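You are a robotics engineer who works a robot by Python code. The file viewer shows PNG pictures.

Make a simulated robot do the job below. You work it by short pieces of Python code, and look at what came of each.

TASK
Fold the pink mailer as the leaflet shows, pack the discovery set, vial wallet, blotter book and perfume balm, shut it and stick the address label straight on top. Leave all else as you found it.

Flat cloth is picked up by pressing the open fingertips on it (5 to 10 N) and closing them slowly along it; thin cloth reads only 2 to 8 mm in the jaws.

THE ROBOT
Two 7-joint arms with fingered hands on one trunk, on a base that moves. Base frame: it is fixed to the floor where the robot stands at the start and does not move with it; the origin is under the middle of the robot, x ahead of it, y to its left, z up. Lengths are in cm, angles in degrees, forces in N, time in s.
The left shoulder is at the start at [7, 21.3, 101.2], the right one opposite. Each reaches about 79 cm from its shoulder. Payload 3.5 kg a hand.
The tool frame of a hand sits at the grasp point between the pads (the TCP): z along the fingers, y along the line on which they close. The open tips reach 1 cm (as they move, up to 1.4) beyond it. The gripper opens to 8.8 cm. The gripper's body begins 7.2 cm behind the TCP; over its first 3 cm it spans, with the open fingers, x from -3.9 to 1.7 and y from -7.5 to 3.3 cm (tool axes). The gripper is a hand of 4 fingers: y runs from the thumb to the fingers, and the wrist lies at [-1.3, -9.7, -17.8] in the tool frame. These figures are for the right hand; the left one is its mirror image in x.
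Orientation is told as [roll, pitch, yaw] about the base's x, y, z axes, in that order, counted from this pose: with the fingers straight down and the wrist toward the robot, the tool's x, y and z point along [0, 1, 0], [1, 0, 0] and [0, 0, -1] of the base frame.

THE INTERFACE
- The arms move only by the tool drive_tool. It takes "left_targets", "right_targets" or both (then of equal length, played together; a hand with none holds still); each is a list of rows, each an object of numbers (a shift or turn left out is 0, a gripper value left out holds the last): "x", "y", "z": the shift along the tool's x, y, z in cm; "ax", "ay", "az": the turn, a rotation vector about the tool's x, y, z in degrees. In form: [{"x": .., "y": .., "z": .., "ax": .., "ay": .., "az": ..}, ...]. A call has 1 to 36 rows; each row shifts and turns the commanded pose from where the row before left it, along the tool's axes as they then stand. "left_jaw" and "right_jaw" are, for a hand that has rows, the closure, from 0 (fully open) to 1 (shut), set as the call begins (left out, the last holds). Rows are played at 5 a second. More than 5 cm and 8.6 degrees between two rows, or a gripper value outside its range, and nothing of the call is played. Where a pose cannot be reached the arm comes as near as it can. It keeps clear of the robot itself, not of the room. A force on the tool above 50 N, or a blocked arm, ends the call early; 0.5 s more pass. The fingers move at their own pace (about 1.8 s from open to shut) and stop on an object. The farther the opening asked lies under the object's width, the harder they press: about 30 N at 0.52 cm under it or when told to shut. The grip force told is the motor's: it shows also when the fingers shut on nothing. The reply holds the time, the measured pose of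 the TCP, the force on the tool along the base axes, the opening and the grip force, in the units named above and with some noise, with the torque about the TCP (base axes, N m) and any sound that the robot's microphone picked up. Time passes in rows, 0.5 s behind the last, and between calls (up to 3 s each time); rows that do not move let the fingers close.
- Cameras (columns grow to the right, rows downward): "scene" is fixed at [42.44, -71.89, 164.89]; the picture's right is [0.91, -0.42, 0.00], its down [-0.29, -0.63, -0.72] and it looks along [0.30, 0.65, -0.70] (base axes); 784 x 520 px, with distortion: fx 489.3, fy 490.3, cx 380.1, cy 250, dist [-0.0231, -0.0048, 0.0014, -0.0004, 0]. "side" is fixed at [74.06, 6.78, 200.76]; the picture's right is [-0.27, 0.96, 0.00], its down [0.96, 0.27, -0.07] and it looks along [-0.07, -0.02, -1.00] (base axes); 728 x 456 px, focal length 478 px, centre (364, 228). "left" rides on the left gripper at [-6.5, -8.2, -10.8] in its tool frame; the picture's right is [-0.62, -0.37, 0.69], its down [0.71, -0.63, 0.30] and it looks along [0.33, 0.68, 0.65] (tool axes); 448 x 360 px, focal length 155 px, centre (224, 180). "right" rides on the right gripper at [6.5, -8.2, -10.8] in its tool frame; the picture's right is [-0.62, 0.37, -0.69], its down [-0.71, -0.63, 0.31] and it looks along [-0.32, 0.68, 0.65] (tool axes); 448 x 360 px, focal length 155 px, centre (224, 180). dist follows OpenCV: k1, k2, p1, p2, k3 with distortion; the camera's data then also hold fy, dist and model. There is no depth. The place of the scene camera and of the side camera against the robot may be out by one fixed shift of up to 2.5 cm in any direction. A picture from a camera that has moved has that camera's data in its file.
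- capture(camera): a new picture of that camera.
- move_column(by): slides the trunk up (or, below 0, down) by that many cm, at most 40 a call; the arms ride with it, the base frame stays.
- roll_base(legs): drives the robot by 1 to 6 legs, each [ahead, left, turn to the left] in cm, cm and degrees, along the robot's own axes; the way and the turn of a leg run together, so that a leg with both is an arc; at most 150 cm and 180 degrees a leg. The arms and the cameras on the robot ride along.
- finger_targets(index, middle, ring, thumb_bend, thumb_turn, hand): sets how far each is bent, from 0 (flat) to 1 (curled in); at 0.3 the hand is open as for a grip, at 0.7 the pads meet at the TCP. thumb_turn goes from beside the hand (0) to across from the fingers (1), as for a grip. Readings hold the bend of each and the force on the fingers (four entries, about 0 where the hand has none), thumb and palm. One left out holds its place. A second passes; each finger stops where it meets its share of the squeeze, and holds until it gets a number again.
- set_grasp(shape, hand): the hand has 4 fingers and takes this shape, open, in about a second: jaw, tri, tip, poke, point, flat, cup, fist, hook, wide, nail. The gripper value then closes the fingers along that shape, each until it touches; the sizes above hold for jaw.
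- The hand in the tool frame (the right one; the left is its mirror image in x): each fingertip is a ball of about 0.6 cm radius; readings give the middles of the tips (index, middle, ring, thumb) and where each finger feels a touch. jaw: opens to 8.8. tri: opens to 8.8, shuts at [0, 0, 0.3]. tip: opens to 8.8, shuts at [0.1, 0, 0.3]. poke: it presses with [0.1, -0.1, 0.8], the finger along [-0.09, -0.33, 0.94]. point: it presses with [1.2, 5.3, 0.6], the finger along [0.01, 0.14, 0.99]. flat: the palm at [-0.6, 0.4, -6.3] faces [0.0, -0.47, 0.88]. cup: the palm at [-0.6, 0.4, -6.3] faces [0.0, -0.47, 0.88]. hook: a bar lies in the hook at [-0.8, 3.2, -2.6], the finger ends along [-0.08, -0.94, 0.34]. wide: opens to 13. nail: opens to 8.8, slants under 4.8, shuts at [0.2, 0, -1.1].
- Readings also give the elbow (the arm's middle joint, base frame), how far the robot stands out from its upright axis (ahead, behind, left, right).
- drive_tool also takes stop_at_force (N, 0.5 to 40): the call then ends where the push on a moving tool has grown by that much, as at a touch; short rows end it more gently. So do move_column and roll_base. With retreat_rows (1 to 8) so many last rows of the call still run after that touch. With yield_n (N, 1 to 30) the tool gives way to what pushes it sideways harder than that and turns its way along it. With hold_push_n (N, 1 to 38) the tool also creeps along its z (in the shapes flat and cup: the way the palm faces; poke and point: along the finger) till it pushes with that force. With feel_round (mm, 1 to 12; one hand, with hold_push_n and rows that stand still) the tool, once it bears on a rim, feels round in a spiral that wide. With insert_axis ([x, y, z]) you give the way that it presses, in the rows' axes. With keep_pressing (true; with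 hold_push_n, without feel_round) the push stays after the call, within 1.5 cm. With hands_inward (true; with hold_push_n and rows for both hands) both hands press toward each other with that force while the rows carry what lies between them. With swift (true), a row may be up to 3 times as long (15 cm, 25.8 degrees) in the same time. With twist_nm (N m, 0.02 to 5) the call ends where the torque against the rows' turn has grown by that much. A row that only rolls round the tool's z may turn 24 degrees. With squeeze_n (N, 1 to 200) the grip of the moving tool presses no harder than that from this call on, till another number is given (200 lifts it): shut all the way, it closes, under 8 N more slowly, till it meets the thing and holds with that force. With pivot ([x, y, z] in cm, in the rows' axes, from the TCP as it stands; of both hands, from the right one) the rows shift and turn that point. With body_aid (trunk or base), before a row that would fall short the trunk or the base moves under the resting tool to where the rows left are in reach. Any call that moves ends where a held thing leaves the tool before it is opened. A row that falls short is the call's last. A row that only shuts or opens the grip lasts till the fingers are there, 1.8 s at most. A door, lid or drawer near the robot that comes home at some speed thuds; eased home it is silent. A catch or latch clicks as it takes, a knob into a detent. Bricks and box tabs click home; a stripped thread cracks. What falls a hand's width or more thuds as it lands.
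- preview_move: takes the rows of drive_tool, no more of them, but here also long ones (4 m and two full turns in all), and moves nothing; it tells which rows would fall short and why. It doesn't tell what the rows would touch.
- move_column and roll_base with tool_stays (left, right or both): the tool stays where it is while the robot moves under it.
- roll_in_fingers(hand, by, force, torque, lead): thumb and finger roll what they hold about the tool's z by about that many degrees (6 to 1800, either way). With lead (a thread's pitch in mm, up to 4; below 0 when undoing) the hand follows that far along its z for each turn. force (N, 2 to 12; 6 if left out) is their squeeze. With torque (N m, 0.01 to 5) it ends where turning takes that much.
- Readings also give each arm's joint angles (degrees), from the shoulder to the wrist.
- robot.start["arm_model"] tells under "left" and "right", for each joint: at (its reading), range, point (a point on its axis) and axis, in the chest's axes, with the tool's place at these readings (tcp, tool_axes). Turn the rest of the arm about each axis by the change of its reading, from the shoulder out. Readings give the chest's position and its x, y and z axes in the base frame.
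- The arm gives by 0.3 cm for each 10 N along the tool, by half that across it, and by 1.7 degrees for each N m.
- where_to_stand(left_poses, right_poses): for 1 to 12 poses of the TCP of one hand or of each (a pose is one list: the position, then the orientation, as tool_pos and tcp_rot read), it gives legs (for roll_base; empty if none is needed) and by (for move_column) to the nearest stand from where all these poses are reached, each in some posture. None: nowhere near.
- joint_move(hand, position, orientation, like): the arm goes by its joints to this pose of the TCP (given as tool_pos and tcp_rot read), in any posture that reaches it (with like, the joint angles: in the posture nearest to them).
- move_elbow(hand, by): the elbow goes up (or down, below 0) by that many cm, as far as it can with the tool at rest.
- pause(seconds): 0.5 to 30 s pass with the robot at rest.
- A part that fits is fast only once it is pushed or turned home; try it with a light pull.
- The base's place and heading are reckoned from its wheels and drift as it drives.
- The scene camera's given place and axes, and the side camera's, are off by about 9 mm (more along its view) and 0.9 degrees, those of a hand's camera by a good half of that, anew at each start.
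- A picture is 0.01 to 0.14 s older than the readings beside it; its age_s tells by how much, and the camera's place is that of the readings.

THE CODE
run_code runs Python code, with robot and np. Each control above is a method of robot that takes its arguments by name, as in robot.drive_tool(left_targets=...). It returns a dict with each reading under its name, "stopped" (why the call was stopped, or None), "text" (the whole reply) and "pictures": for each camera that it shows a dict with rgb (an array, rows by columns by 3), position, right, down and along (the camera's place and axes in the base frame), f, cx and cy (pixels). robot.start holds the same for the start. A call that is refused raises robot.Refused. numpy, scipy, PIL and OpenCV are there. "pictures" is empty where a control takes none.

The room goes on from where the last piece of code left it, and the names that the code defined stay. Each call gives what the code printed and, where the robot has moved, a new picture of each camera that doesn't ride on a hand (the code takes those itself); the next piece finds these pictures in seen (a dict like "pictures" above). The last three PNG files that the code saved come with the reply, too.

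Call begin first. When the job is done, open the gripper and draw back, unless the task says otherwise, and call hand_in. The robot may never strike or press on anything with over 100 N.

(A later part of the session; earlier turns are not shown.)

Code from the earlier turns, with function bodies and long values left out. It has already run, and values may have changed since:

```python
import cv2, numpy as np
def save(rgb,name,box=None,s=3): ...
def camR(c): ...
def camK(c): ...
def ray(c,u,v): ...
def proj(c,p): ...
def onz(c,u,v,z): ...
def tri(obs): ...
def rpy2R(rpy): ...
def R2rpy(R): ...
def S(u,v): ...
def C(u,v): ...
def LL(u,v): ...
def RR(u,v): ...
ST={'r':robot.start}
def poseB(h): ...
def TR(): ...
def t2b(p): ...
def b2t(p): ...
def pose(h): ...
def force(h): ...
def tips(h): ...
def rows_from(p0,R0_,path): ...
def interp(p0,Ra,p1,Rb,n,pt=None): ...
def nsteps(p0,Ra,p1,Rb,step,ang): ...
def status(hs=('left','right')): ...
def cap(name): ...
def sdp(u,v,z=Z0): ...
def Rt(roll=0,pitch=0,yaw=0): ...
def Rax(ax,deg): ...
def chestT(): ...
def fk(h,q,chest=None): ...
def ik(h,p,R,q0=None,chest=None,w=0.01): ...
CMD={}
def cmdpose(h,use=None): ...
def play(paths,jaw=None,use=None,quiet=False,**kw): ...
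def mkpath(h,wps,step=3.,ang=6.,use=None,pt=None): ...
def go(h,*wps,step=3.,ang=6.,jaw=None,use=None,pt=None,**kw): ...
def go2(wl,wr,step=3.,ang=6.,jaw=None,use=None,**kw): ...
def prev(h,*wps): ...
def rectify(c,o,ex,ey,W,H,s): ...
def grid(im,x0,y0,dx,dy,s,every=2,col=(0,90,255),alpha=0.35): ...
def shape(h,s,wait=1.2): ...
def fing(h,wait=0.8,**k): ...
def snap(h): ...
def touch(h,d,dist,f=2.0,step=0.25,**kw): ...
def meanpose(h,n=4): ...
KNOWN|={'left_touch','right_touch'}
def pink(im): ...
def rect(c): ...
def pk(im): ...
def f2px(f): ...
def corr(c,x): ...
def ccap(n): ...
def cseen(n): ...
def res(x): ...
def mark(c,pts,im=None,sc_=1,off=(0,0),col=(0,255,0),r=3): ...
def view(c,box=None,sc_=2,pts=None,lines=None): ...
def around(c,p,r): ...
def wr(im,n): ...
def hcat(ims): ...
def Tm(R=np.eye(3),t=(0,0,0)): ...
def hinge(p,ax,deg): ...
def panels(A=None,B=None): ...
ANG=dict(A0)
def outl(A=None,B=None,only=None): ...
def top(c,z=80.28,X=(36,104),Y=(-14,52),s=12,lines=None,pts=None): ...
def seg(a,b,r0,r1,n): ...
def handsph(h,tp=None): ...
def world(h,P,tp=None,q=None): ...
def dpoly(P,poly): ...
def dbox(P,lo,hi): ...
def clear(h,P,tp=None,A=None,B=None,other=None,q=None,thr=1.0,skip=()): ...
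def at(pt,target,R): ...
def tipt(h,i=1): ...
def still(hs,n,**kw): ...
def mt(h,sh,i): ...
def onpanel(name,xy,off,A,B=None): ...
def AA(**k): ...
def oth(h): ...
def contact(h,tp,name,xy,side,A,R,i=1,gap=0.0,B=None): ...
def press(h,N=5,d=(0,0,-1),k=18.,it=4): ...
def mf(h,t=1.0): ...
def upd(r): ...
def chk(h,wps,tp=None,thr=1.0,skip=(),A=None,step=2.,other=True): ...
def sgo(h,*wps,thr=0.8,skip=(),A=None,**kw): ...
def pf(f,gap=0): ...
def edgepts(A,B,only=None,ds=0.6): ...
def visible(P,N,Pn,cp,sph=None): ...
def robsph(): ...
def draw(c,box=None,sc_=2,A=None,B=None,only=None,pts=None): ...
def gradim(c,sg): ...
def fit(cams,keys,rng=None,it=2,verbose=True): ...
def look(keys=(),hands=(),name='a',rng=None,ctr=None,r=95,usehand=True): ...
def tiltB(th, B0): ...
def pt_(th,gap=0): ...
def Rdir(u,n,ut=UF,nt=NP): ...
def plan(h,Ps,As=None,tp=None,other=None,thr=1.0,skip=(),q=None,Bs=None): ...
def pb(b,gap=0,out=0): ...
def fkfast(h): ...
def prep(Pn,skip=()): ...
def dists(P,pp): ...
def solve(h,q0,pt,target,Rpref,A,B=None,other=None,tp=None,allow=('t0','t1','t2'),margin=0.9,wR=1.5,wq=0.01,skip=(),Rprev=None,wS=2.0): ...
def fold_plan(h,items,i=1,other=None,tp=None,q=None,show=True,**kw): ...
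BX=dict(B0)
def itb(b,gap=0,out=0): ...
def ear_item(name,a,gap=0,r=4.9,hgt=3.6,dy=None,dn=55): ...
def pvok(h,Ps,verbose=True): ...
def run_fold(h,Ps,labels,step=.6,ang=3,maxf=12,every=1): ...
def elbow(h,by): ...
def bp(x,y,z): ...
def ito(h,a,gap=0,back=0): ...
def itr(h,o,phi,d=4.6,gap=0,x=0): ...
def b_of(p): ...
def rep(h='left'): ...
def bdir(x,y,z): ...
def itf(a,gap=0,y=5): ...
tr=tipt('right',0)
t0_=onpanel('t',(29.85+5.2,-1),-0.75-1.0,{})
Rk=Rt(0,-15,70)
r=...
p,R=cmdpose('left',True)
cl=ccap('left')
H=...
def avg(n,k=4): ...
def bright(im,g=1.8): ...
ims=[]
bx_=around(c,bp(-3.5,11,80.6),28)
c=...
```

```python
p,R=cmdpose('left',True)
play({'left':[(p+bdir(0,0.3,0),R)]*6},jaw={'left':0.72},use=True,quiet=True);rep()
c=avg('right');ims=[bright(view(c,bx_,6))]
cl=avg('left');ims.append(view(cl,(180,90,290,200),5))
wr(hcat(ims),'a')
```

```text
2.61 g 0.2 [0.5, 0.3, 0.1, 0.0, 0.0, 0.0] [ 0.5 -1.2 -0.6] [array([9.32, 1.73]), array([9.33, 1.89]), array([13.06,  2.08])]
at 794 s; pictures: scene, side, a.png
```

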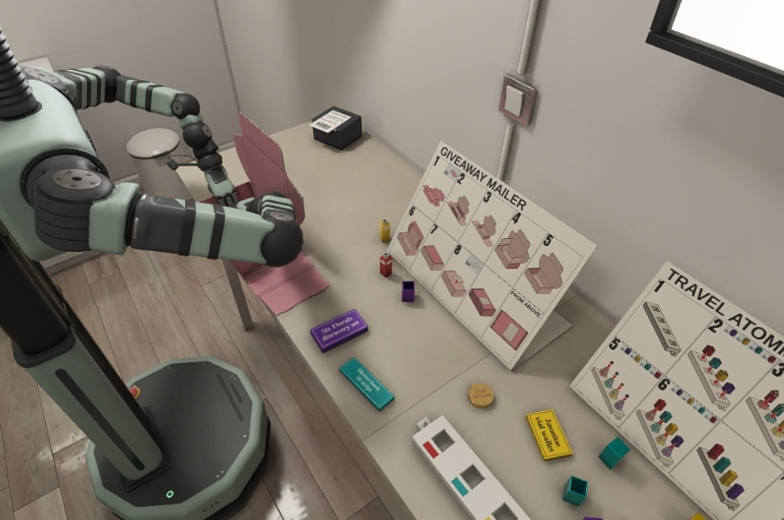

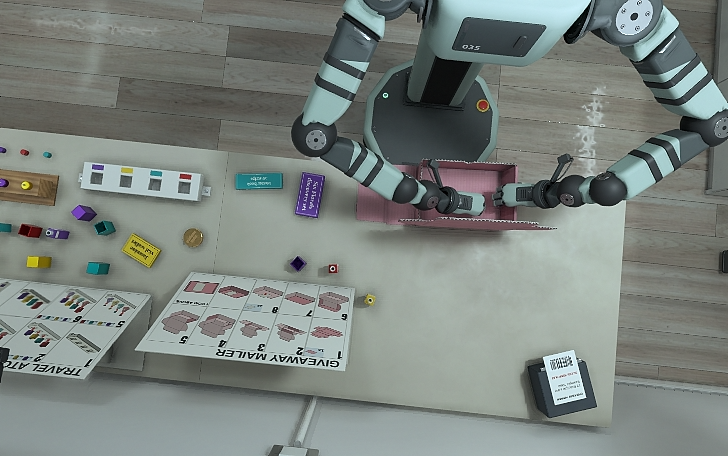

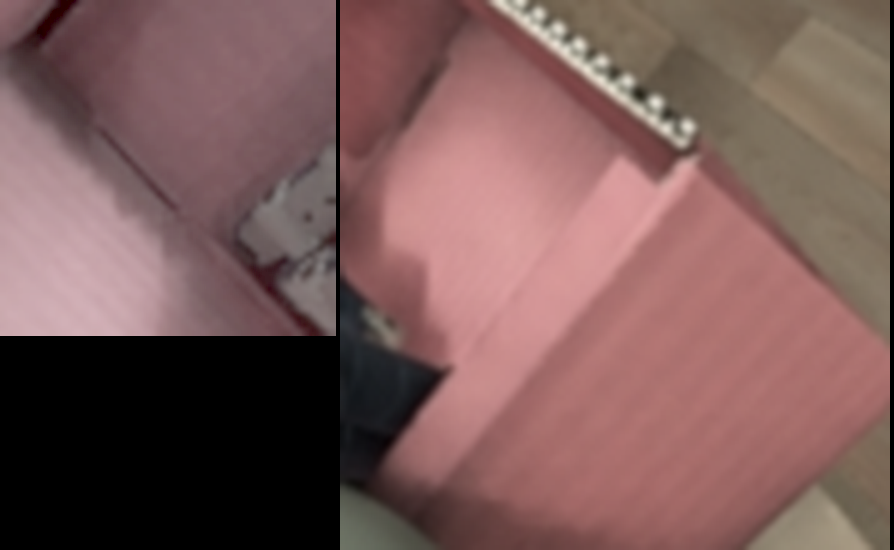

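```python
cp=b_of(b2t(cl['position']));print('cam',cp)
def yz(c,u,v):
    r=Rax('z',-BX['a'])@TR().T@ray(c,u,v);return np.degrees(np.arctan2(-r[2],-r[1])),r
for n,(u,v) in {'outer top out':(697,163),'outer top in':(680,155),'ridge far':(440,497),'strip start':(660,185),'strip inner':(622,152),'strip inner far':(455,368),'outer bottom':(890,400),'outer bottom2':(750,548),'front top':(690,130)}.items():
    a,r=yz(cl,(u-340)/5+180-.5,v/5+90-.5);print(n,round(a,2),'y at z=7.44: %.2f'%(cp[1]-(cp[2]-7.44)/np.tan(np.radians(a))),'z at y=12: %.2f'%(cp[2]-(cp[1]-12)*np.tan(np.radians(a))))
for s_ in(60,70,80,90,100):
    T=panels(AA(ol=90,sl=s_,il=168-s_),dict(x=0,y=0,a=0,z=0))
    q=[(T['sl'][1]@[0,y,-.14,1])[1:3] for y in(19.15,19.85)]+[(T['il'][1]@[0,19.85,-.14,1])[1:3]]
    print(s_,[(p.round(2),round(np.degrees(np.arctan2(cp[2]-p[1],cp[1]-p[0])),2)) for p in q])
```

```text
cam [-7.59 18.78 13.52]
outer top out 41.11 y at z=7.44: 11.81 z at y=12: 7.60
outer top in 39.86 y at z=7.44: 11.50 z at y=12: 7.86
ridge far 41.8 y at z=7.44: 11.98 z at y=12: 7.46
strip start 40.06 y at z=7.44: 11.55 z at y=12: 7.82
strip inner 36.62 y at z=7.44: 10.60 z at y=12: 8.48
strip inner far 36.45 y at z=7.44: 10.55 z at y=12: 8.51
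outer bottom 61.81 y at z=7.44: 15.52 z at y=12: 0.87
outer bottom2 62.36 y at z=7.44: 15.60 z at y=12: 0.56
front top 39.35 y at z=7.44: 11.37 z at y=12: 7.96
60 [(array([11.92,  7.42]), np.float64(41.63)), (array([11.31,  7.77]), np.float64(37.59)), (array([11.11,  7.68]), np.float64(37.28))]
70 [(array([11.9 ,  7.43]), np.float64(41.49)), (array([11.24,  7.67]), np.float64(37.8)), (array([11.06,  7.57]), np.float64(37.61))]
80 [(array([11.87,  7.44]), np.float64(41.37)), (array([11.18,  7.56]), np.float64(38.12)), (array([11.02,  7.45]), np.float64(38.04))]
90 [(array([11.85,  7.44]), np.float64(41.26)), (array([11.15,  7.44]), np.float64(38.55)), (array([11.01,  7.33]), np.float64(38.55))]
100 [(array([11.83,  7.44]), np.float64(41.17)), (array([11.14,  7.32]), np.float64(39.06)), (array([11.02,  7.21]), np.float64(39.14))]
at 794 s; pictures: none, as the robot has not moved
```

```python
still(['left'],8,jaw={'left':1.0},squeeze_n=18,use=True,quiet=True);rep()
cr,cl=avg('right'),avg('left')
ANG.update(sl=90,il=90,ol=90);fit([cr,cl],['x','y','f'],rng={'x':.3,'y':.4,'f':3})
b1=around(cr,bp(-5,11,84),42);b2=around(cl,bp(-6,11.5,87),30)
cr2=dict(cr);cr2['rgb']=bright(cr['rgb'])
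ims=[]
for s_ in(90,70,55):
    A=AA(sl=s_,il=180-s_);on=['ol','sl','il','base']
    ims.append(np.vstack([draw(cr2,b1,5,A=A,only=on),draw(cl,b2,7,A=A,only=on)]))
wr(hcat(ims),'a')
```

```text
1.32 g 17.9 [5.5, 3.0, 1.6, 0.0, 13.5, 0.0] [-1.1  3.4  0.6] [array([10.21,  1.79]), array([10.23,  1.85]), array([11.87,  2.01])]
BX {'x': 55.45, 'y': 18.02, 'a': 3.4} {'f': 88.5, 'b': 90, 'efl': 84.7, 'efr': 94, 'ebl': 86.4, 'ebr': 89.7, 'ol': 90, 'sl': 90, 'il': 90, 'lid': 2.7}
at 798 s; pictures: scene, side, a.png
```

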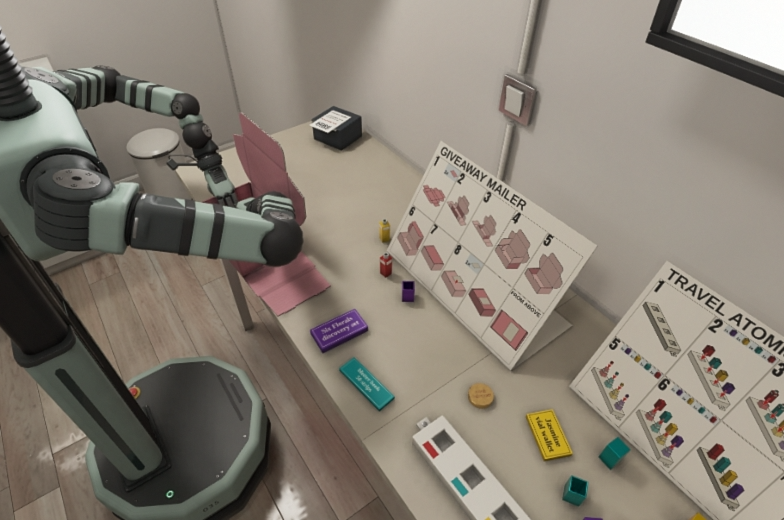

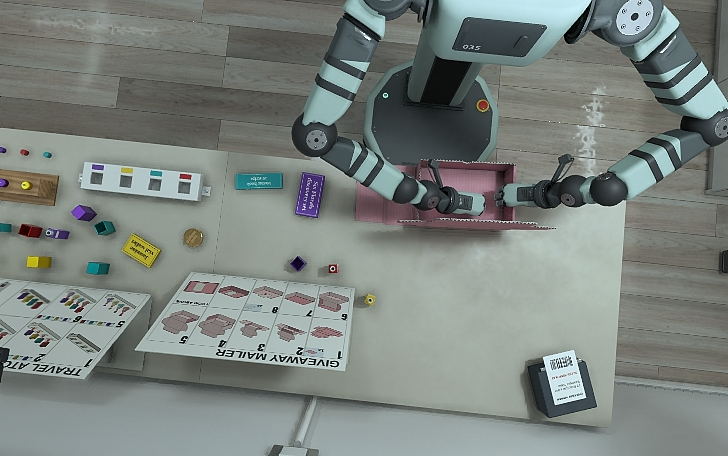

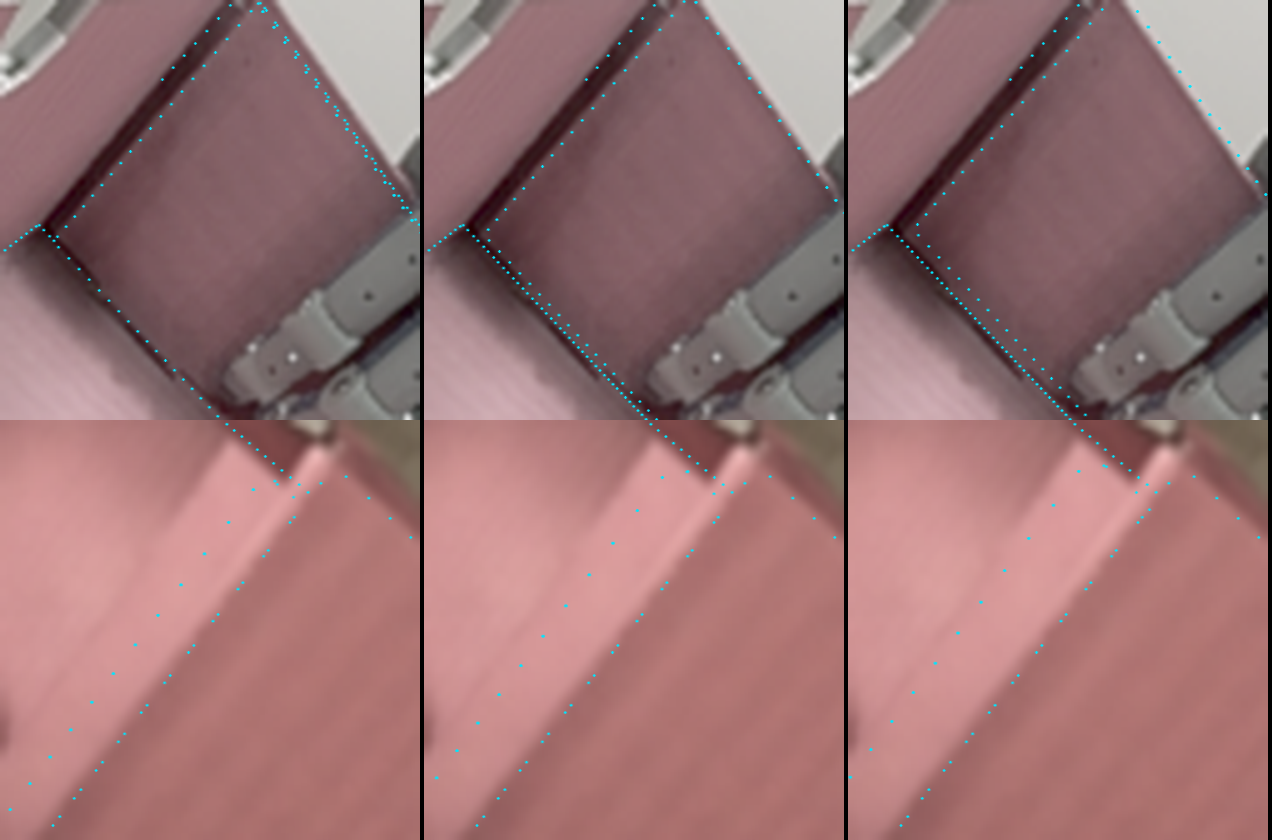

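```python
BX.update(y=18.15)
p,R=cmdpose('left',True);go('left',p+bdir(0,0.15,0),use=True,quiet=True)
still(['left'],4,jaw={'left':1.0},squeeze_n=9,use=True,quiet=True);rep()
for k in range(7):
    p,R=cmdpose('left',True);go('left',p+[0,0,-0.2],step=.1,use=True,quiet=True);rep()
    if force('left')[2]>22: break
print(ST['r'].get('left_touch'))
cr=ccap('right');wr(bright(view(cr,around(cr,bp(-1,11,85),70),5),1.4),'a')
```

```text
1.14 g 9.6 [2.0, 1.7, 1.2, 0.0, 5.7, 0.0] [-1.   0.6 -0.2] [array([10.39,  1.86]), array([10.43,  1.85]), array([12.29,  2.  ])]
1.14 g 9.2 [1.9, 1.8, 0.9, 0.1, 6.8, 0.0] [-1.4  3.   3.1] [array([10.5,  1.7]), array([10.5,  1.8]), array([12.34,  1.87])]
1.24 g 9.2 [1.8, 1.9, 0.9, 0.1, 7.5, 0.0] [-1.1  3.1  4.8] [array([10.42,  1.62]), array([10.52,  1.78]), array([12.25,  1.79])]
1.25 g 8.5 [2.0, 2.1, 0.9, 0.0, 7.5, 0.1] [-1.   3.2  6.9] [array([10.4 ,  1.65]), array([10.47,  1.79]), array([12.24,  1.82])]
1.25 g 9.1 [2.1, 1.7, 1.0, 0.0, 7.3, 0.0] [-1.3  2.7  7.4] [array([10.49,  1.42]), array([10.55,  1.56]), array([12.33,  1.59])]
1.24 g 9.6 [2.4, 1.8, 0.4, 0.0, 7.3, 0.0] [-0.8  2.9  6.8] [array([10.46,  1.35]), array([10.53,  1.49]), array([12.32,  1.41])]
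1.24 g 8.9 [2.4, 1.8, 0.4, 0.0, 7.3, 0.1] [-0.7  2.3  8. ] [array([10.37,  1.02]), array([10.44,  1.16]), array([12.23,  1.08])]
1.17 g 8.7 [2.2, 1.8, 0.4, 0.1, 7.4, 0.0] [-0.5  2.2  6.6] [array([10.38,  0.81]), array([10.43,  0.85]), array([12.23,  0.87])]
[[-0.43, 0.64, 0.26], [1.02, 0.73, 0.23], [2.16, 0.7, -0.16], [-0.04, -0.19, 0.22]]
at 811 s; pictures: scene, side, a.png
```

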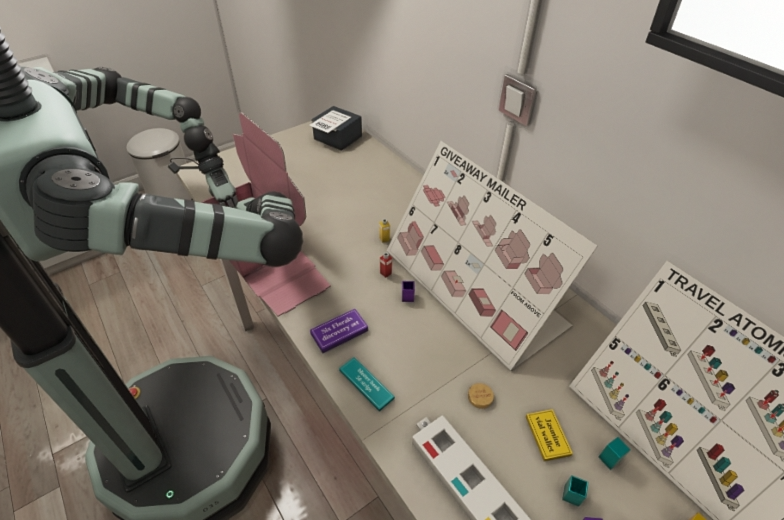

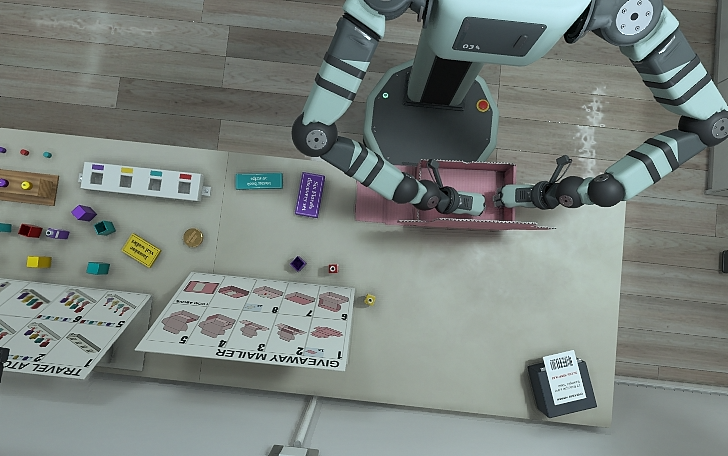

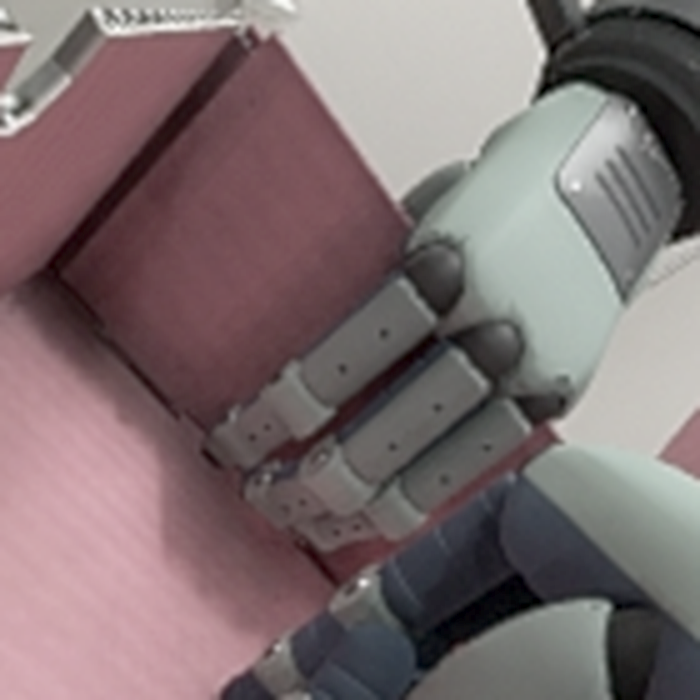

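```python
p,R=cmdpose('left',True);go('left',p+[0,0,0.25],use=True,quiet=True)
still(['left'],6,jaw={'left':1.0},squeeze_n=26,use=True,quiet=True);rep()
still(['left'],4,jaw={'left':1.0},squeeze_n=10,use=True,quiet=True);rep()
for k in range(6):
    p,R=cmdpose('left',True);ax=bdir(1,0,0);c0=p+R@[0,0,0.25];Rn=Rax(ax,2.5)@R
    go('left',(c0-Rn@[0,0,0.25],Rn),ang=1,use=True,quiet=True);print(R2rpy(Rn)[1].round(1),end=' ');rep()
    if ST['r']['left_finger forces'][5]>12 or np.linalg.norm(force('left'))>20: break
print(ST['r'].get('left_touch'))
```

```text
1.01 g 26.1 [9.7, 5.9, 1.8, 0.0, 22.0, 0.0] [-2.2  3.5 -0.4] [array([10.6 ,  0.91]), array([10.53,  0.95]), array([12.11,  1.08])]
0.95 g 9.8 [1.4, 1.5, 0.7, 0.0, 7.9, 0.0] [-2.1  4.2  1. ] [array([10.35,  0.77]), array([10.31,  0.95]), array([12.24,  0.98])]
5.4 0.94 g 9.7 [1.7, 1.6, 0.7, 0.1, 7.9, 0.1] [-0.7  3.4  0.5] [array([10.36,  0.74]), array([10.31,  0.91]), array([12.24,  1.03])]
7.9 0.95 g 10.2 [1.6, 1.6, 0.6, 0.0, 7.6, 0.0] [-0.7  3.9  0.3] [array([10.36,  0.71]), array([10.44,  0.94]), array([12.22,  1.06])]
10.4 0.98 g 9.6 [2.5, 2.1, 1.0, 0.0, 7.9, 0.0] [-1.6  2.7  0.9] [array([10.42,  0.68]), array([10.38,  0.85]), array([12.08,  1.16])]
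12.9 1.02 g 10.0 [4.4, 2.5, 1.1, 0.0, 13.1, 0.1] [-1.5  7.   1.4] [array([10.43,  0.65]), array([10.38,  0.82]), array([12.08,  1.17])]
15.4 1.07 g 10.2 [7.8, 3.0, 1.8, 0.0, 15.0, 0.0] [-0.8  6.3  3.1] [array([10.32,  0.76]), array([10.33,  0.89]), array([12.06,  1.34])]
17.9 1.11 g 10.5 [10.0, 4.1, 2.8, 0.0, 17.0, 0.0] [-1.2  5.8  3.5] [array([10.15,  0.92]), array([10.07,  0.86]), array([11.91,  1.56])]
[[-0.57, 1.14, 0.61], [0.88, 1.0, 0.43], [2.17, 0.84, 0.09], [-0.74, -1.39, -5.62]]
at 827 s; pictures: scene, side
```

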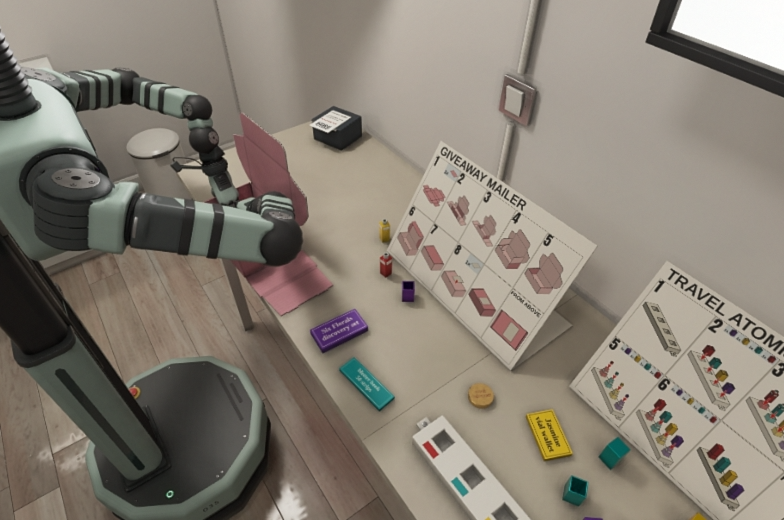

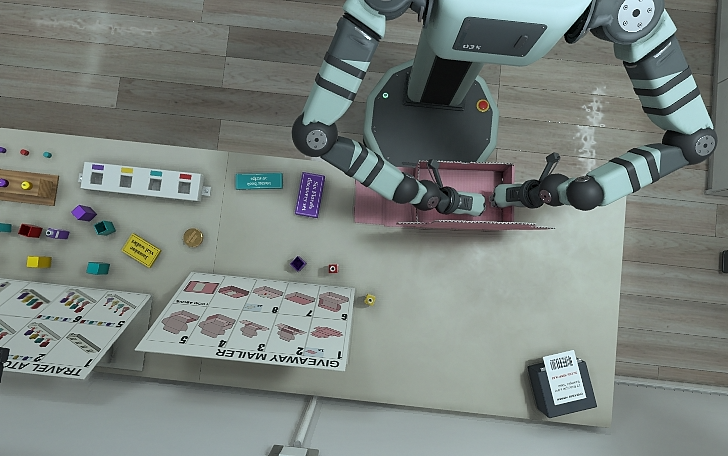

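```python
p,R=cmdpose('left',True);c0=p+R@[0,0,0.25];Rn=Rax(bdir(1,0,0),-16)@R
go('left',(c0-Rn@[0,0,0.25]+[0,0,0.3],Rn),ang=2,use=True,quiet=True);rep()
still(['left'],6,jaw={'left':0.72},use=True,quiet=True);rep()
cr=ccap('right');wr(bright(view(cr,around(cr,bp(-1,11,85),70),5),1.4),'a')
fit([cr,ccap('side'),ccap('left')],['x','y','a'],rng={'x':.5,'y':.8,'a':2})
```

```text
1.04 g 9.7 [2.4, 1.6, 0.9, 0.1, 5.8, 0.0] [-0.1  0.9 -0.1] [array([10.18,  1.38]), array([10.2 ,  1.38]), array([11.96,  1.38])]
2.51 g 0.0 [0.5, 0.1, 0.1, 0.1, 0.1, 0.1] [-0.1 -0.9 -0.2] [array([9.57, 1.37]), array([9.55, 1.3 ]), array([13.31,  1.49])]
BX {'x': 55.68, 'y': 17.86, 'a': 4.07} {'f': 88.5, 'b': 90, 'efl': 84.7, 'efr': 94, 'ebl': 86.4, 'ebr': 89.7, 'ol': 90, 'sl': 90, 'il': 90, 'lid': 2.7}
at 835 s; pictures: scene, side, a.png
```

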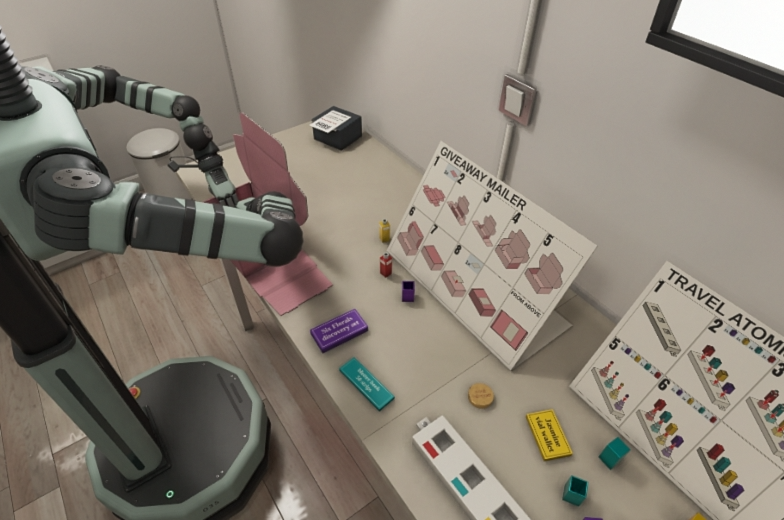

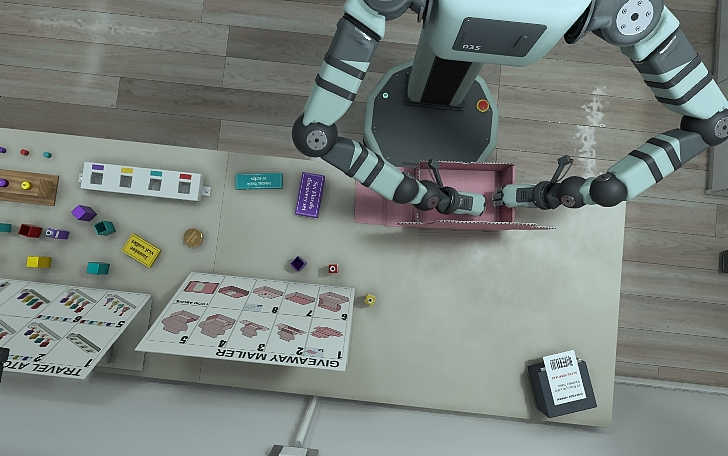

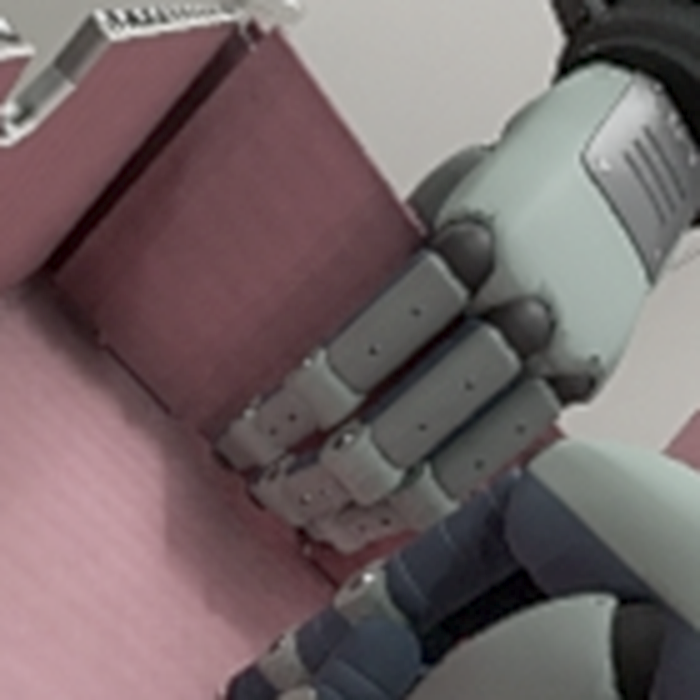

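```python
p,R=cmdpose('left',True);go('left',p+bdir(1.6,0,0.6),step=.4,use=True,quiet=True)
still(['left'],8,jaw={'left':1.0},squeeze_n=7,use=True,quiet=True);rep()
p,R=cmdpose('right',True);go('right',p+[0,0,1.5],p+bdir(-4,-8,12),use=True,quiet=True,step=1.2)
shape('right','flat',1.5);rep()
fit([ccap('side'),ccap('left'),ccap('right')],['x','y','a'],rng={'x':.5,'y':.8,'a':2})
tr=tipt('right',1);Rp=Rt(0,-16,90+BX['a']-6)
PT=at(tr,bp(-4.3,12.0,80.15+7.5+0.62),Rp)
print(clear('right',PT,other=oth('right'),thr=1.5,q=ik('right',*PT)[0]))
wps=[(PT[0]+bdir(0,-3,4),Rp),(PT[0]+[0,0,1.2],Rp)]
print(chk('right',wps,thr=.5),pvok('right',wps))
```

```text
1.1 g 6.6 [1.6, 0.5, 0.9, 0.0, 5.6, 0.1] [-1.6  1.3  0.4] [array([10.39,  1.88]), array([10.37,  1.89]), array([12.29,  1.99])]
0.75 g 6.2 [2.2, 2.4, 1.1, 0.0, 5.2, 0.1] [ 0.2 -0.  -0.3] [array([10.23,  1.97]), array([10.27,  2.01]), array([12.11,  2.03])]
BX {'x': 55.7, 'y': 17.67, 'a': 4.54} {'f': 88.5, 'b': 90, 'efl': 84.7, 'efr': 94, 'ebl': 86.4, 'ebr': 89.7, 'ol': 90, 'sl': 90, 'il': 90, 'lid': 2.7}
f[t0 1.0] efl[t0 0.4 t1 0.5 t2 1.1] ol[t1 0.1 t0 0.2 t2 0.6] sl[t0 -0.1 t1 0.1 t2 0.3] il[t0 -0.1 t2 0.3 t1 0.3] other[t2 0.1 f2 1.2]
  near [49.44 20.22 86.41] other[t2 0.2]
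  near [49.36 21.21 85.48] other[t2 -0.0]
2 True
at 846 s; pictures: scene, side
```

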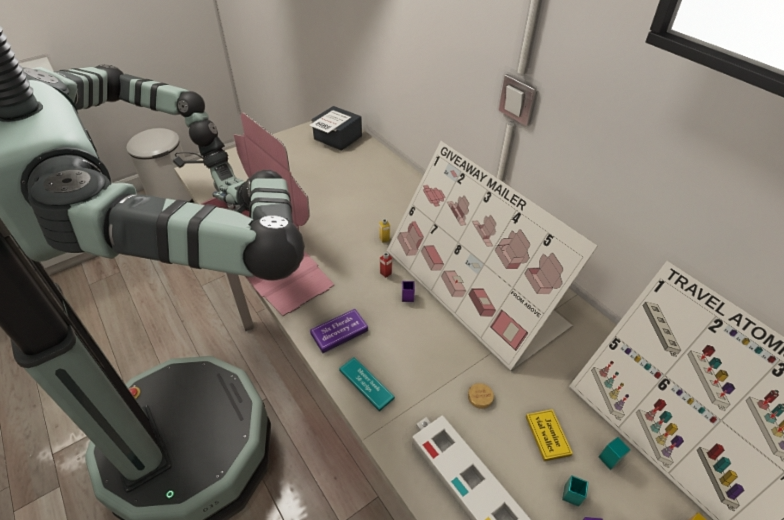

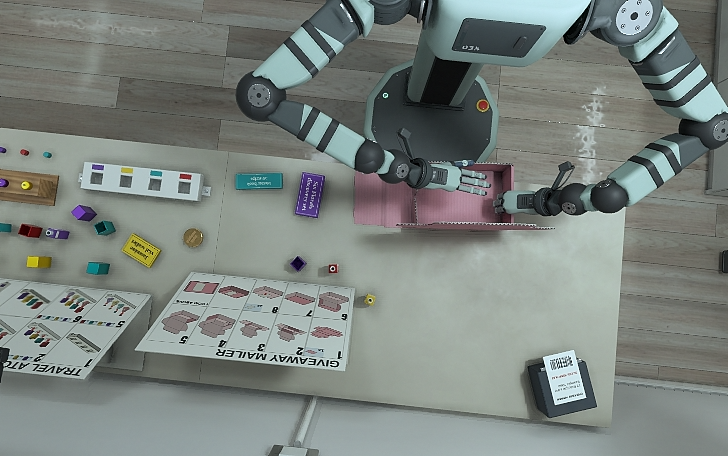

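```python
go('right',*wps,step=1,quiet=True)
go('right',(PT[0]+[0,0,0.2],Rp),step=.2,quiet=True)
for k in range(9):
    p,R=cmdpose('right',True);go('right',p+[0,0,-0.25],step=.125,use=True,quiet=True)
    f=mf('right',.5);print(f.round(1),ST['r']['right_finger forces'],b_of(tips('right')[1]).round(2),'| L',force('left').round(1),ST['r']['left_opening'])
    if f[2]>20: break
cl=ccap('left');wr(view(cl,(150,70,330,250),4),'a')
```

```text
[-0.  -0.3  0.5] [0.0, 0.0, 0.1, 0.0, 0.0, 0.0] [-4.23 12.03  8.08] | L [0.2 0.2 0.6] 0.73
[-0.1  0.5  1.1] [0.9, 0.1, 1.1, 0.0, 0.0, 0.1] [-4.32 12.03  7.75] | L [-0.2  0.4  0.3] 0.73
[0.1 0.3 4.8] [1.4, 0.1, 1.7, 0.1, 0.1, 0.0] [-4.21 12.07  7.91] | L [-0.1 -0.5 -0.3] 0.73
[-0.8 -0.5  5.4] [2.1, 1.2, 3.4, 0.0, 0.0, 0.1] [-4.19 11.98  7.89] | L [ 0.3 -0.1 -0.1] 0.73
[-0.8  0.5  8.8] [3.2, 1.1, 4.6, 0.1, 0.0, 0.1] [-4.28 12.16  7.8 ] | L [-0.3  0.5  0.4] 0.73
[-0.3  0.4 11.2] [4.2, 0.9, 6.2, 0.0, 0.1, 0.1] [-4.27 12.09  7.73] | L [1.3 1.1 0.2] 0.73
  !! off target right 1.02 2.1
[-0.4 -0.4 13.5] [5.1, 1.3, 6.7, 0.0, 0.0, 0.0] [-4.26 12.35  7.8 ] | L [ 1.4  2.4 -0.1] 0.79
[-0.6 -0.2 14.9] [5.9, 1.3, 7.6, 0.1, 0.2, 0.1] [-4.28 12.2   7.71] | L [1.1 1.2 0. ] 0.79
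  >> heard: click, click
[-0.1 -1.2 17.5] [9.5, 1.2, 7.8, 0.1, 0.0, 0.1] [-4.27 12.19  7.73] | L [ 1.1  1.  -0.5] 0.82
at 864 s; pictures: scene, side, a.png
```

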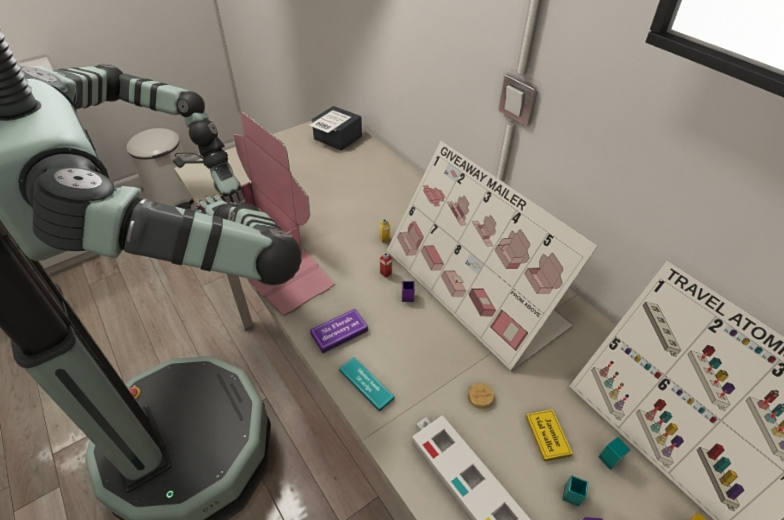

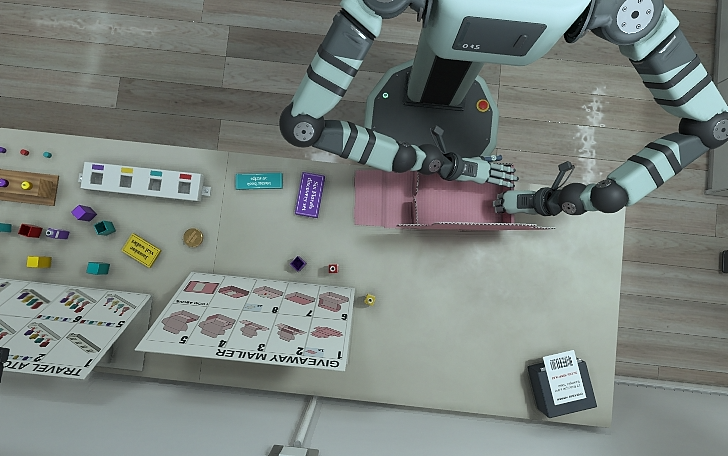

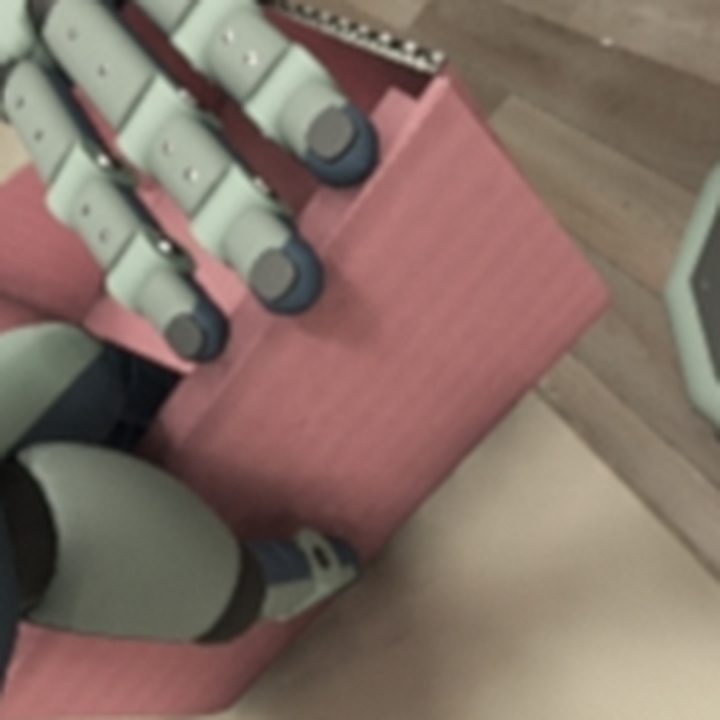

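```python
still(['left'],6,jaw={'left':0.6},use=True,quiet=True);rep()
p,R=pose('right');CMD.pop('right',None);go('right',p+[0,0,2.5],p+bdir(0,-10,6),step=.8,quiet=True);rep()
p,R=cmdpose('left');go('left',p+[0,0,9],step=1,quiet=True)
go('left',(p+[-2,8,14],Rt(0,-10,-80)),quiet=True)
look(['x','y','a','b','lid','f','ol','il','efr','ebr'],hands=['right','left'],rng={'b':4,'lid':5,'f':4,'ol':4,'il':8,'efr':8,'ebr':8});
```

```text
3.41 g 0.1 [0.0, 0.0, 0.0, 0.1, 0.0, 0.1] [ 0.2 -0.2 -1.2] [array([9.51, 1.92]), array([9.49, 2.01]), array([14.4 ,  2.09])]
3.41 g 0.0 [0.1, 0.0, 0.0, 0.1, 0.1, 0.0] [-0.8 -0.1  0.8] [array([9.52, 1.89]), array([9.49, 1.98]), array([14.4 ,  2.06])]
BX {'x': 55.94, 'y': 17.55, 'a': 4.84} {'f': 88.0, 'b': 86.3, 'efl': 84.7, 'efr': 89.2, 'ebl': 86.4, 'ebr': 85.4, 'ol': 89.5, 'sl': 90, 'il': 95.9, 'lid': 2.8}
at 877 s; pictures: scene, side, a.png, ah.png
```

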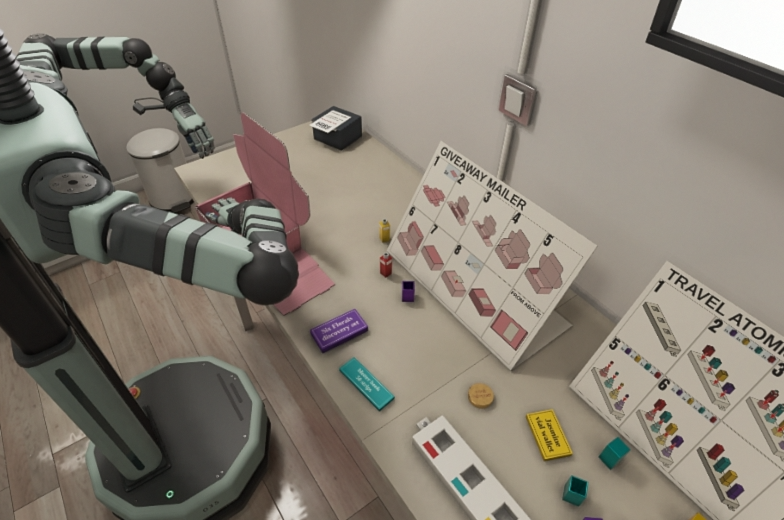

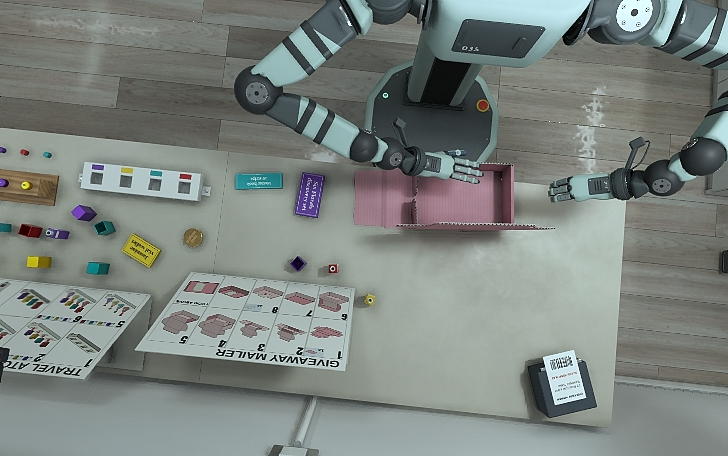

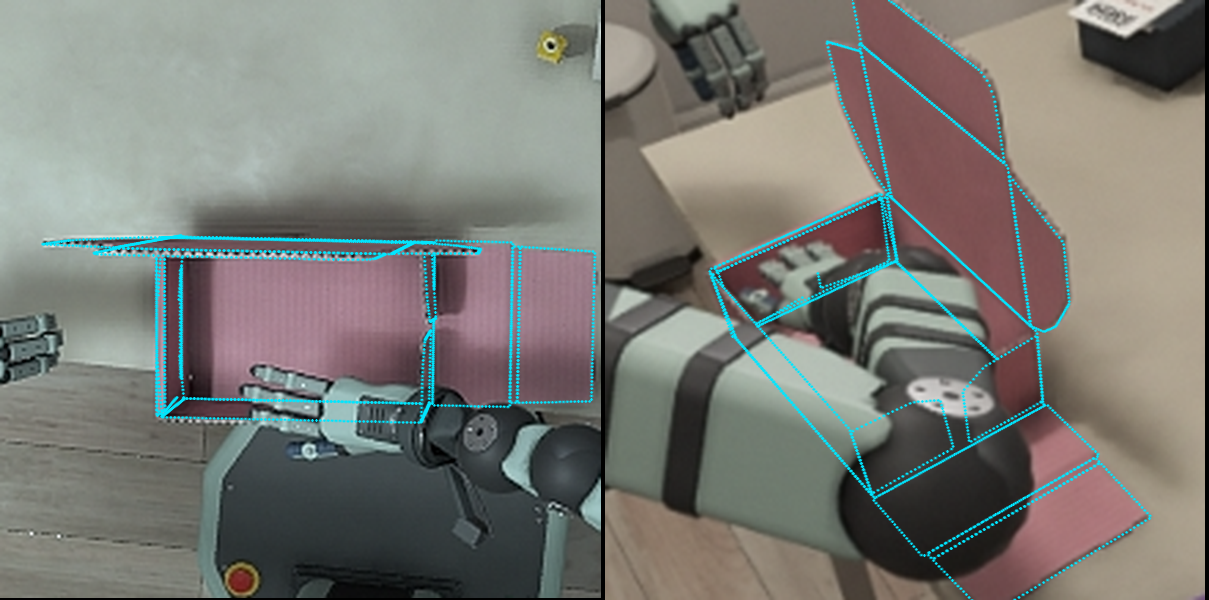

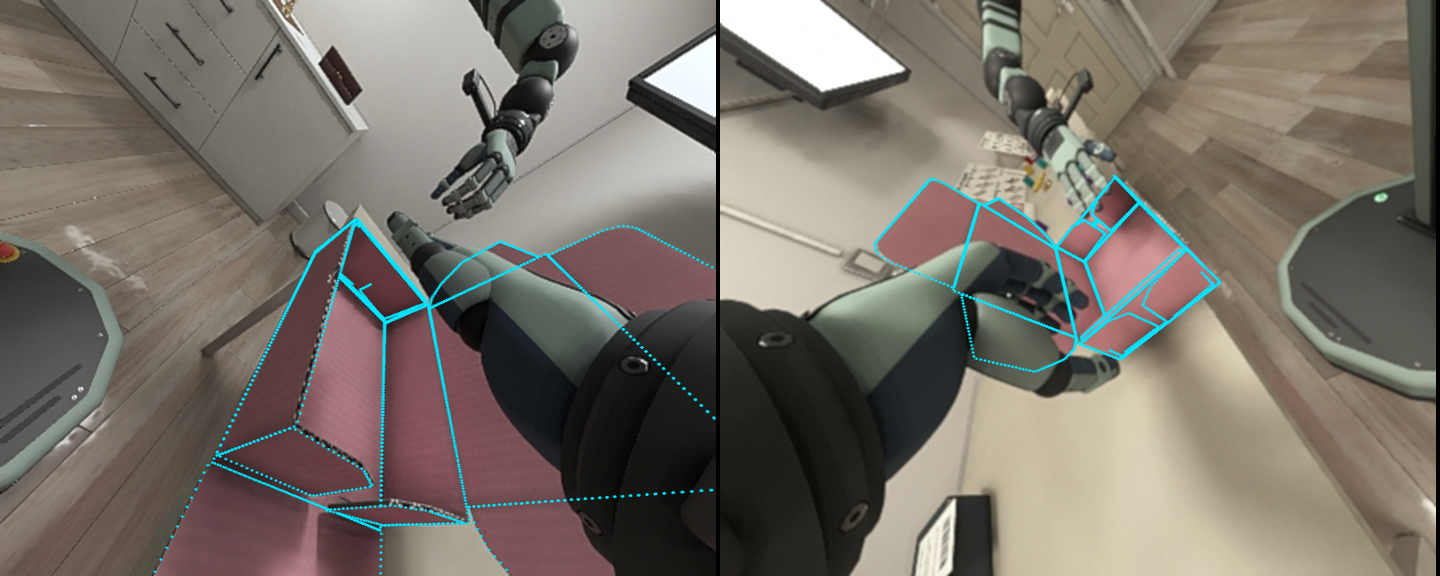

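```python
ANG.update(ol=90,sl=90,il=90,efl=90,ebl=90,b=87,lid=2,efr=91,ebr=87)
sgo('right',([47,-14,94],Rt(0,-20,65)),quiet=True)
still(['left'],4,jaw={'left':0.45},quiet=True)
Rg=Rt(0,0,-90+BX['a']);g=bp(-0.5,11.5,84.3)
sgo('left',(g+[0,0,8],Rg),(g,Rg),thr=.5,step=1.5,quiet=True)
still(['left'],9,jaw={'left':1},squeeze_n=12,quiet=True);rep()
go('left',(g,Rax('z',-7.5)@Rg),ang=0.7,use=True);rep()
still(['left'],6,jaw={'left':0.45},use=True,quiet=True)
p,R=cmdpose('left');go('left',p+[0,0,9],quiet=True,step=1.5)
BX.update(x=54.55,a=-2.3);look(['x','y','a','b','lid','f','efr','ebr'],rng={'b':3,'lid':4,'f':3,'efr':6,'ebr':6});
```

```text
0.24 g 11.2 [6.7, 4.1, 1.5, 0.1, 12.3, 0.1] [-0.6  0.4  0.5] [array([10.57,  3.98]), array([10.75,  3.84]), array([12.37,  3.97])]
left p [54.43 28.88 84.58] rpy [ -0.2  -0.2 -92.9] F [-0.4 -0.3 -0.5] open 0.23 g 12.6 ff [9.1, 3.9, 0.7, 0.0, 13.7, 0.0] q [  57   57  106  114   58   -4 -133]
0.23 g 12.3 [9.1, 4.0, 0.7, 0.0, 13.7, 0.0] [ 0.4 -0.3  0.4] [array([10.77,  4.01]), array([10.85,  4.14]), array([12.47,  4.14])]
BX {'x': 54.99, 'y': 18.03, 'a': 1.7} {'f': 91.9, 'b': 84.7, 'efl': 90, 'efr': 87.0, 'ebl': 90, 'ebr': 82.4, 'ol': 90, 'sl': 90, 'il': 90, 'lid': 1.1}
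at 897 s; pictures: scene, side, a.png
```

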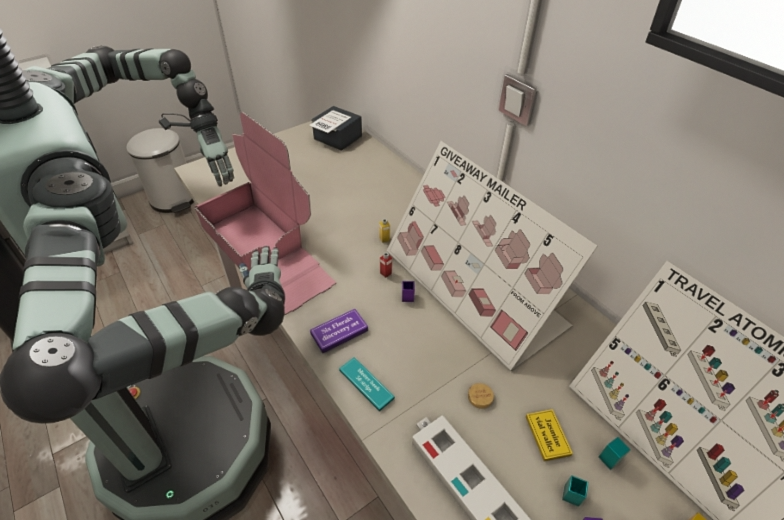

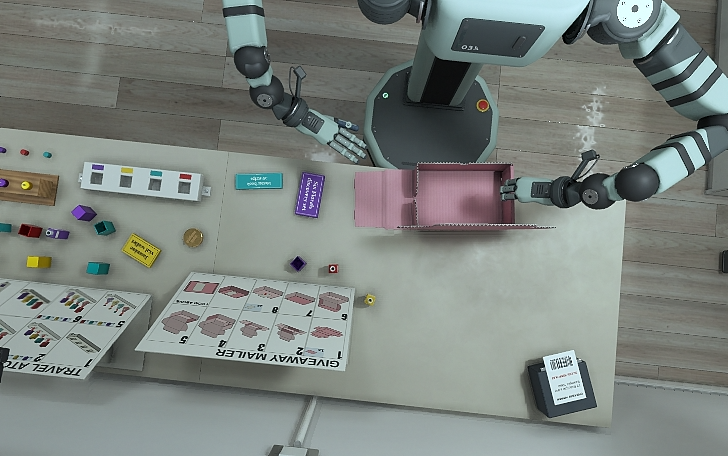

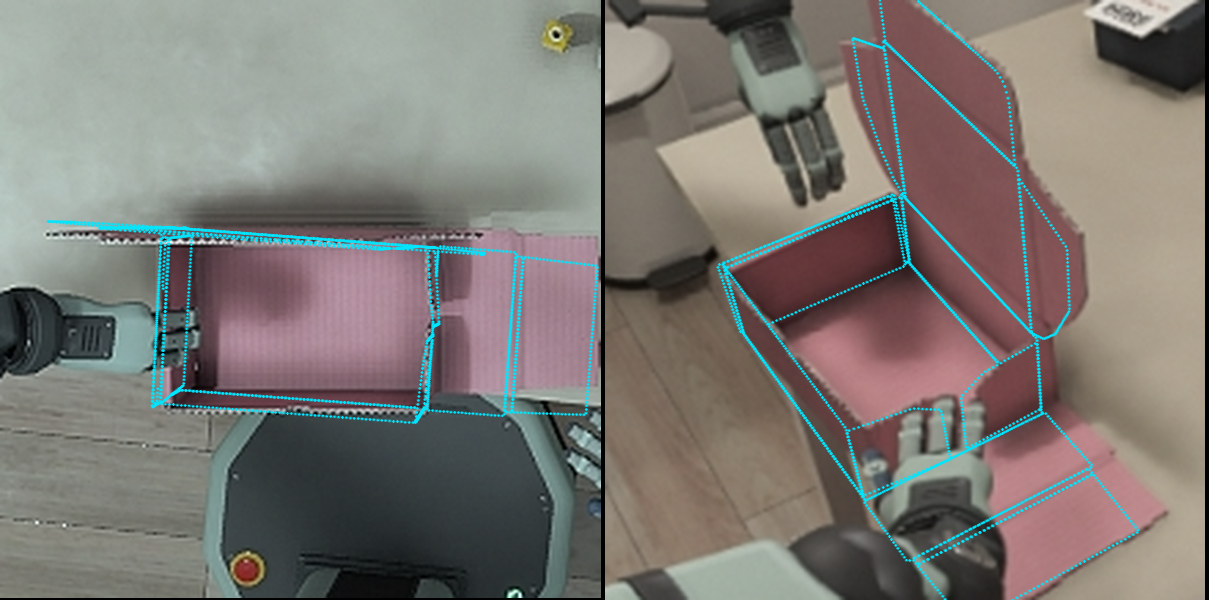

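```python
ANG.update(f=88,b=87,lid=2,efr=90,ebr=87);BX.update(x=56.2,y=17.8,a=6)
cs=[ccap('side'),ccap('scene')];fit(cs,['a','x','y'])
shape('right','poke',1.5);tr=tipt('right',0);Rk=Rt(0,-10,25)
g=bp(8.6,-23.5,81.4)
sgo('right',at(tr,[58,-10,92],Rt(0,-12,40)),at(tr,g+[0,0,6],Rk),at(tr,g,Rk),thr=.3,quiet=True)
touch('right',[0,0,-1],1.5,f=2,step=.15);print(tips('right')[0])
p,R=pose('right');go('right',p+[-4.9,0,0.03],step=.35)
p,R=cmdpose('right');go('right',p+[0.6,0,0],p+[0,-2,8],step=1,quiet=True)
BX.update(x=55.2,y=17.9,a=-1);look(['a','x','y','b','lid','f','efr','ebr'],rng={'a':5,'x':1.5,'b':3,'lid':4,'f':3,'efr':6,'ebr':6});
```

```text
BX {'x': 56.04, 'y': 17.96, 'a': 5.9} {'f': 88, 'b': 87, 'efl': 90, 'efr': 90, 'ebl': 90, 'ebr': 87, 'ol': 90, 'sl': 90, 'il': 90, 'lid': 2}
STOPPED: stopped in row 8 (right hand): the force on the tool changed by as much as was asked; the commanded pose now l
[67.03 -4.56 80.55]
right p [62.21 -4.96 80.81] rpy [ -0.2 -10.1  25.1] F [ 0.6 -0.5  1.5] open 0.02 g 0.0 ff [1.5, 0.1, 0.0, 0.1, 0.1, 0.0] q [  66   65   69  118   -1   33 -100]
BX {'x': 54.85, 'y': 18.5, 'a': -0.5} {'f': 88.3, 'b': 86.6, 'efl': 90, 'efr': 90.0, 'ebl': 90, 'ebr': 80.8, 'ol': 90, 'sl': 90, 'il': 90, 'lid': 2.4}
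at 910 s; pictures: scene, side, a.png
```

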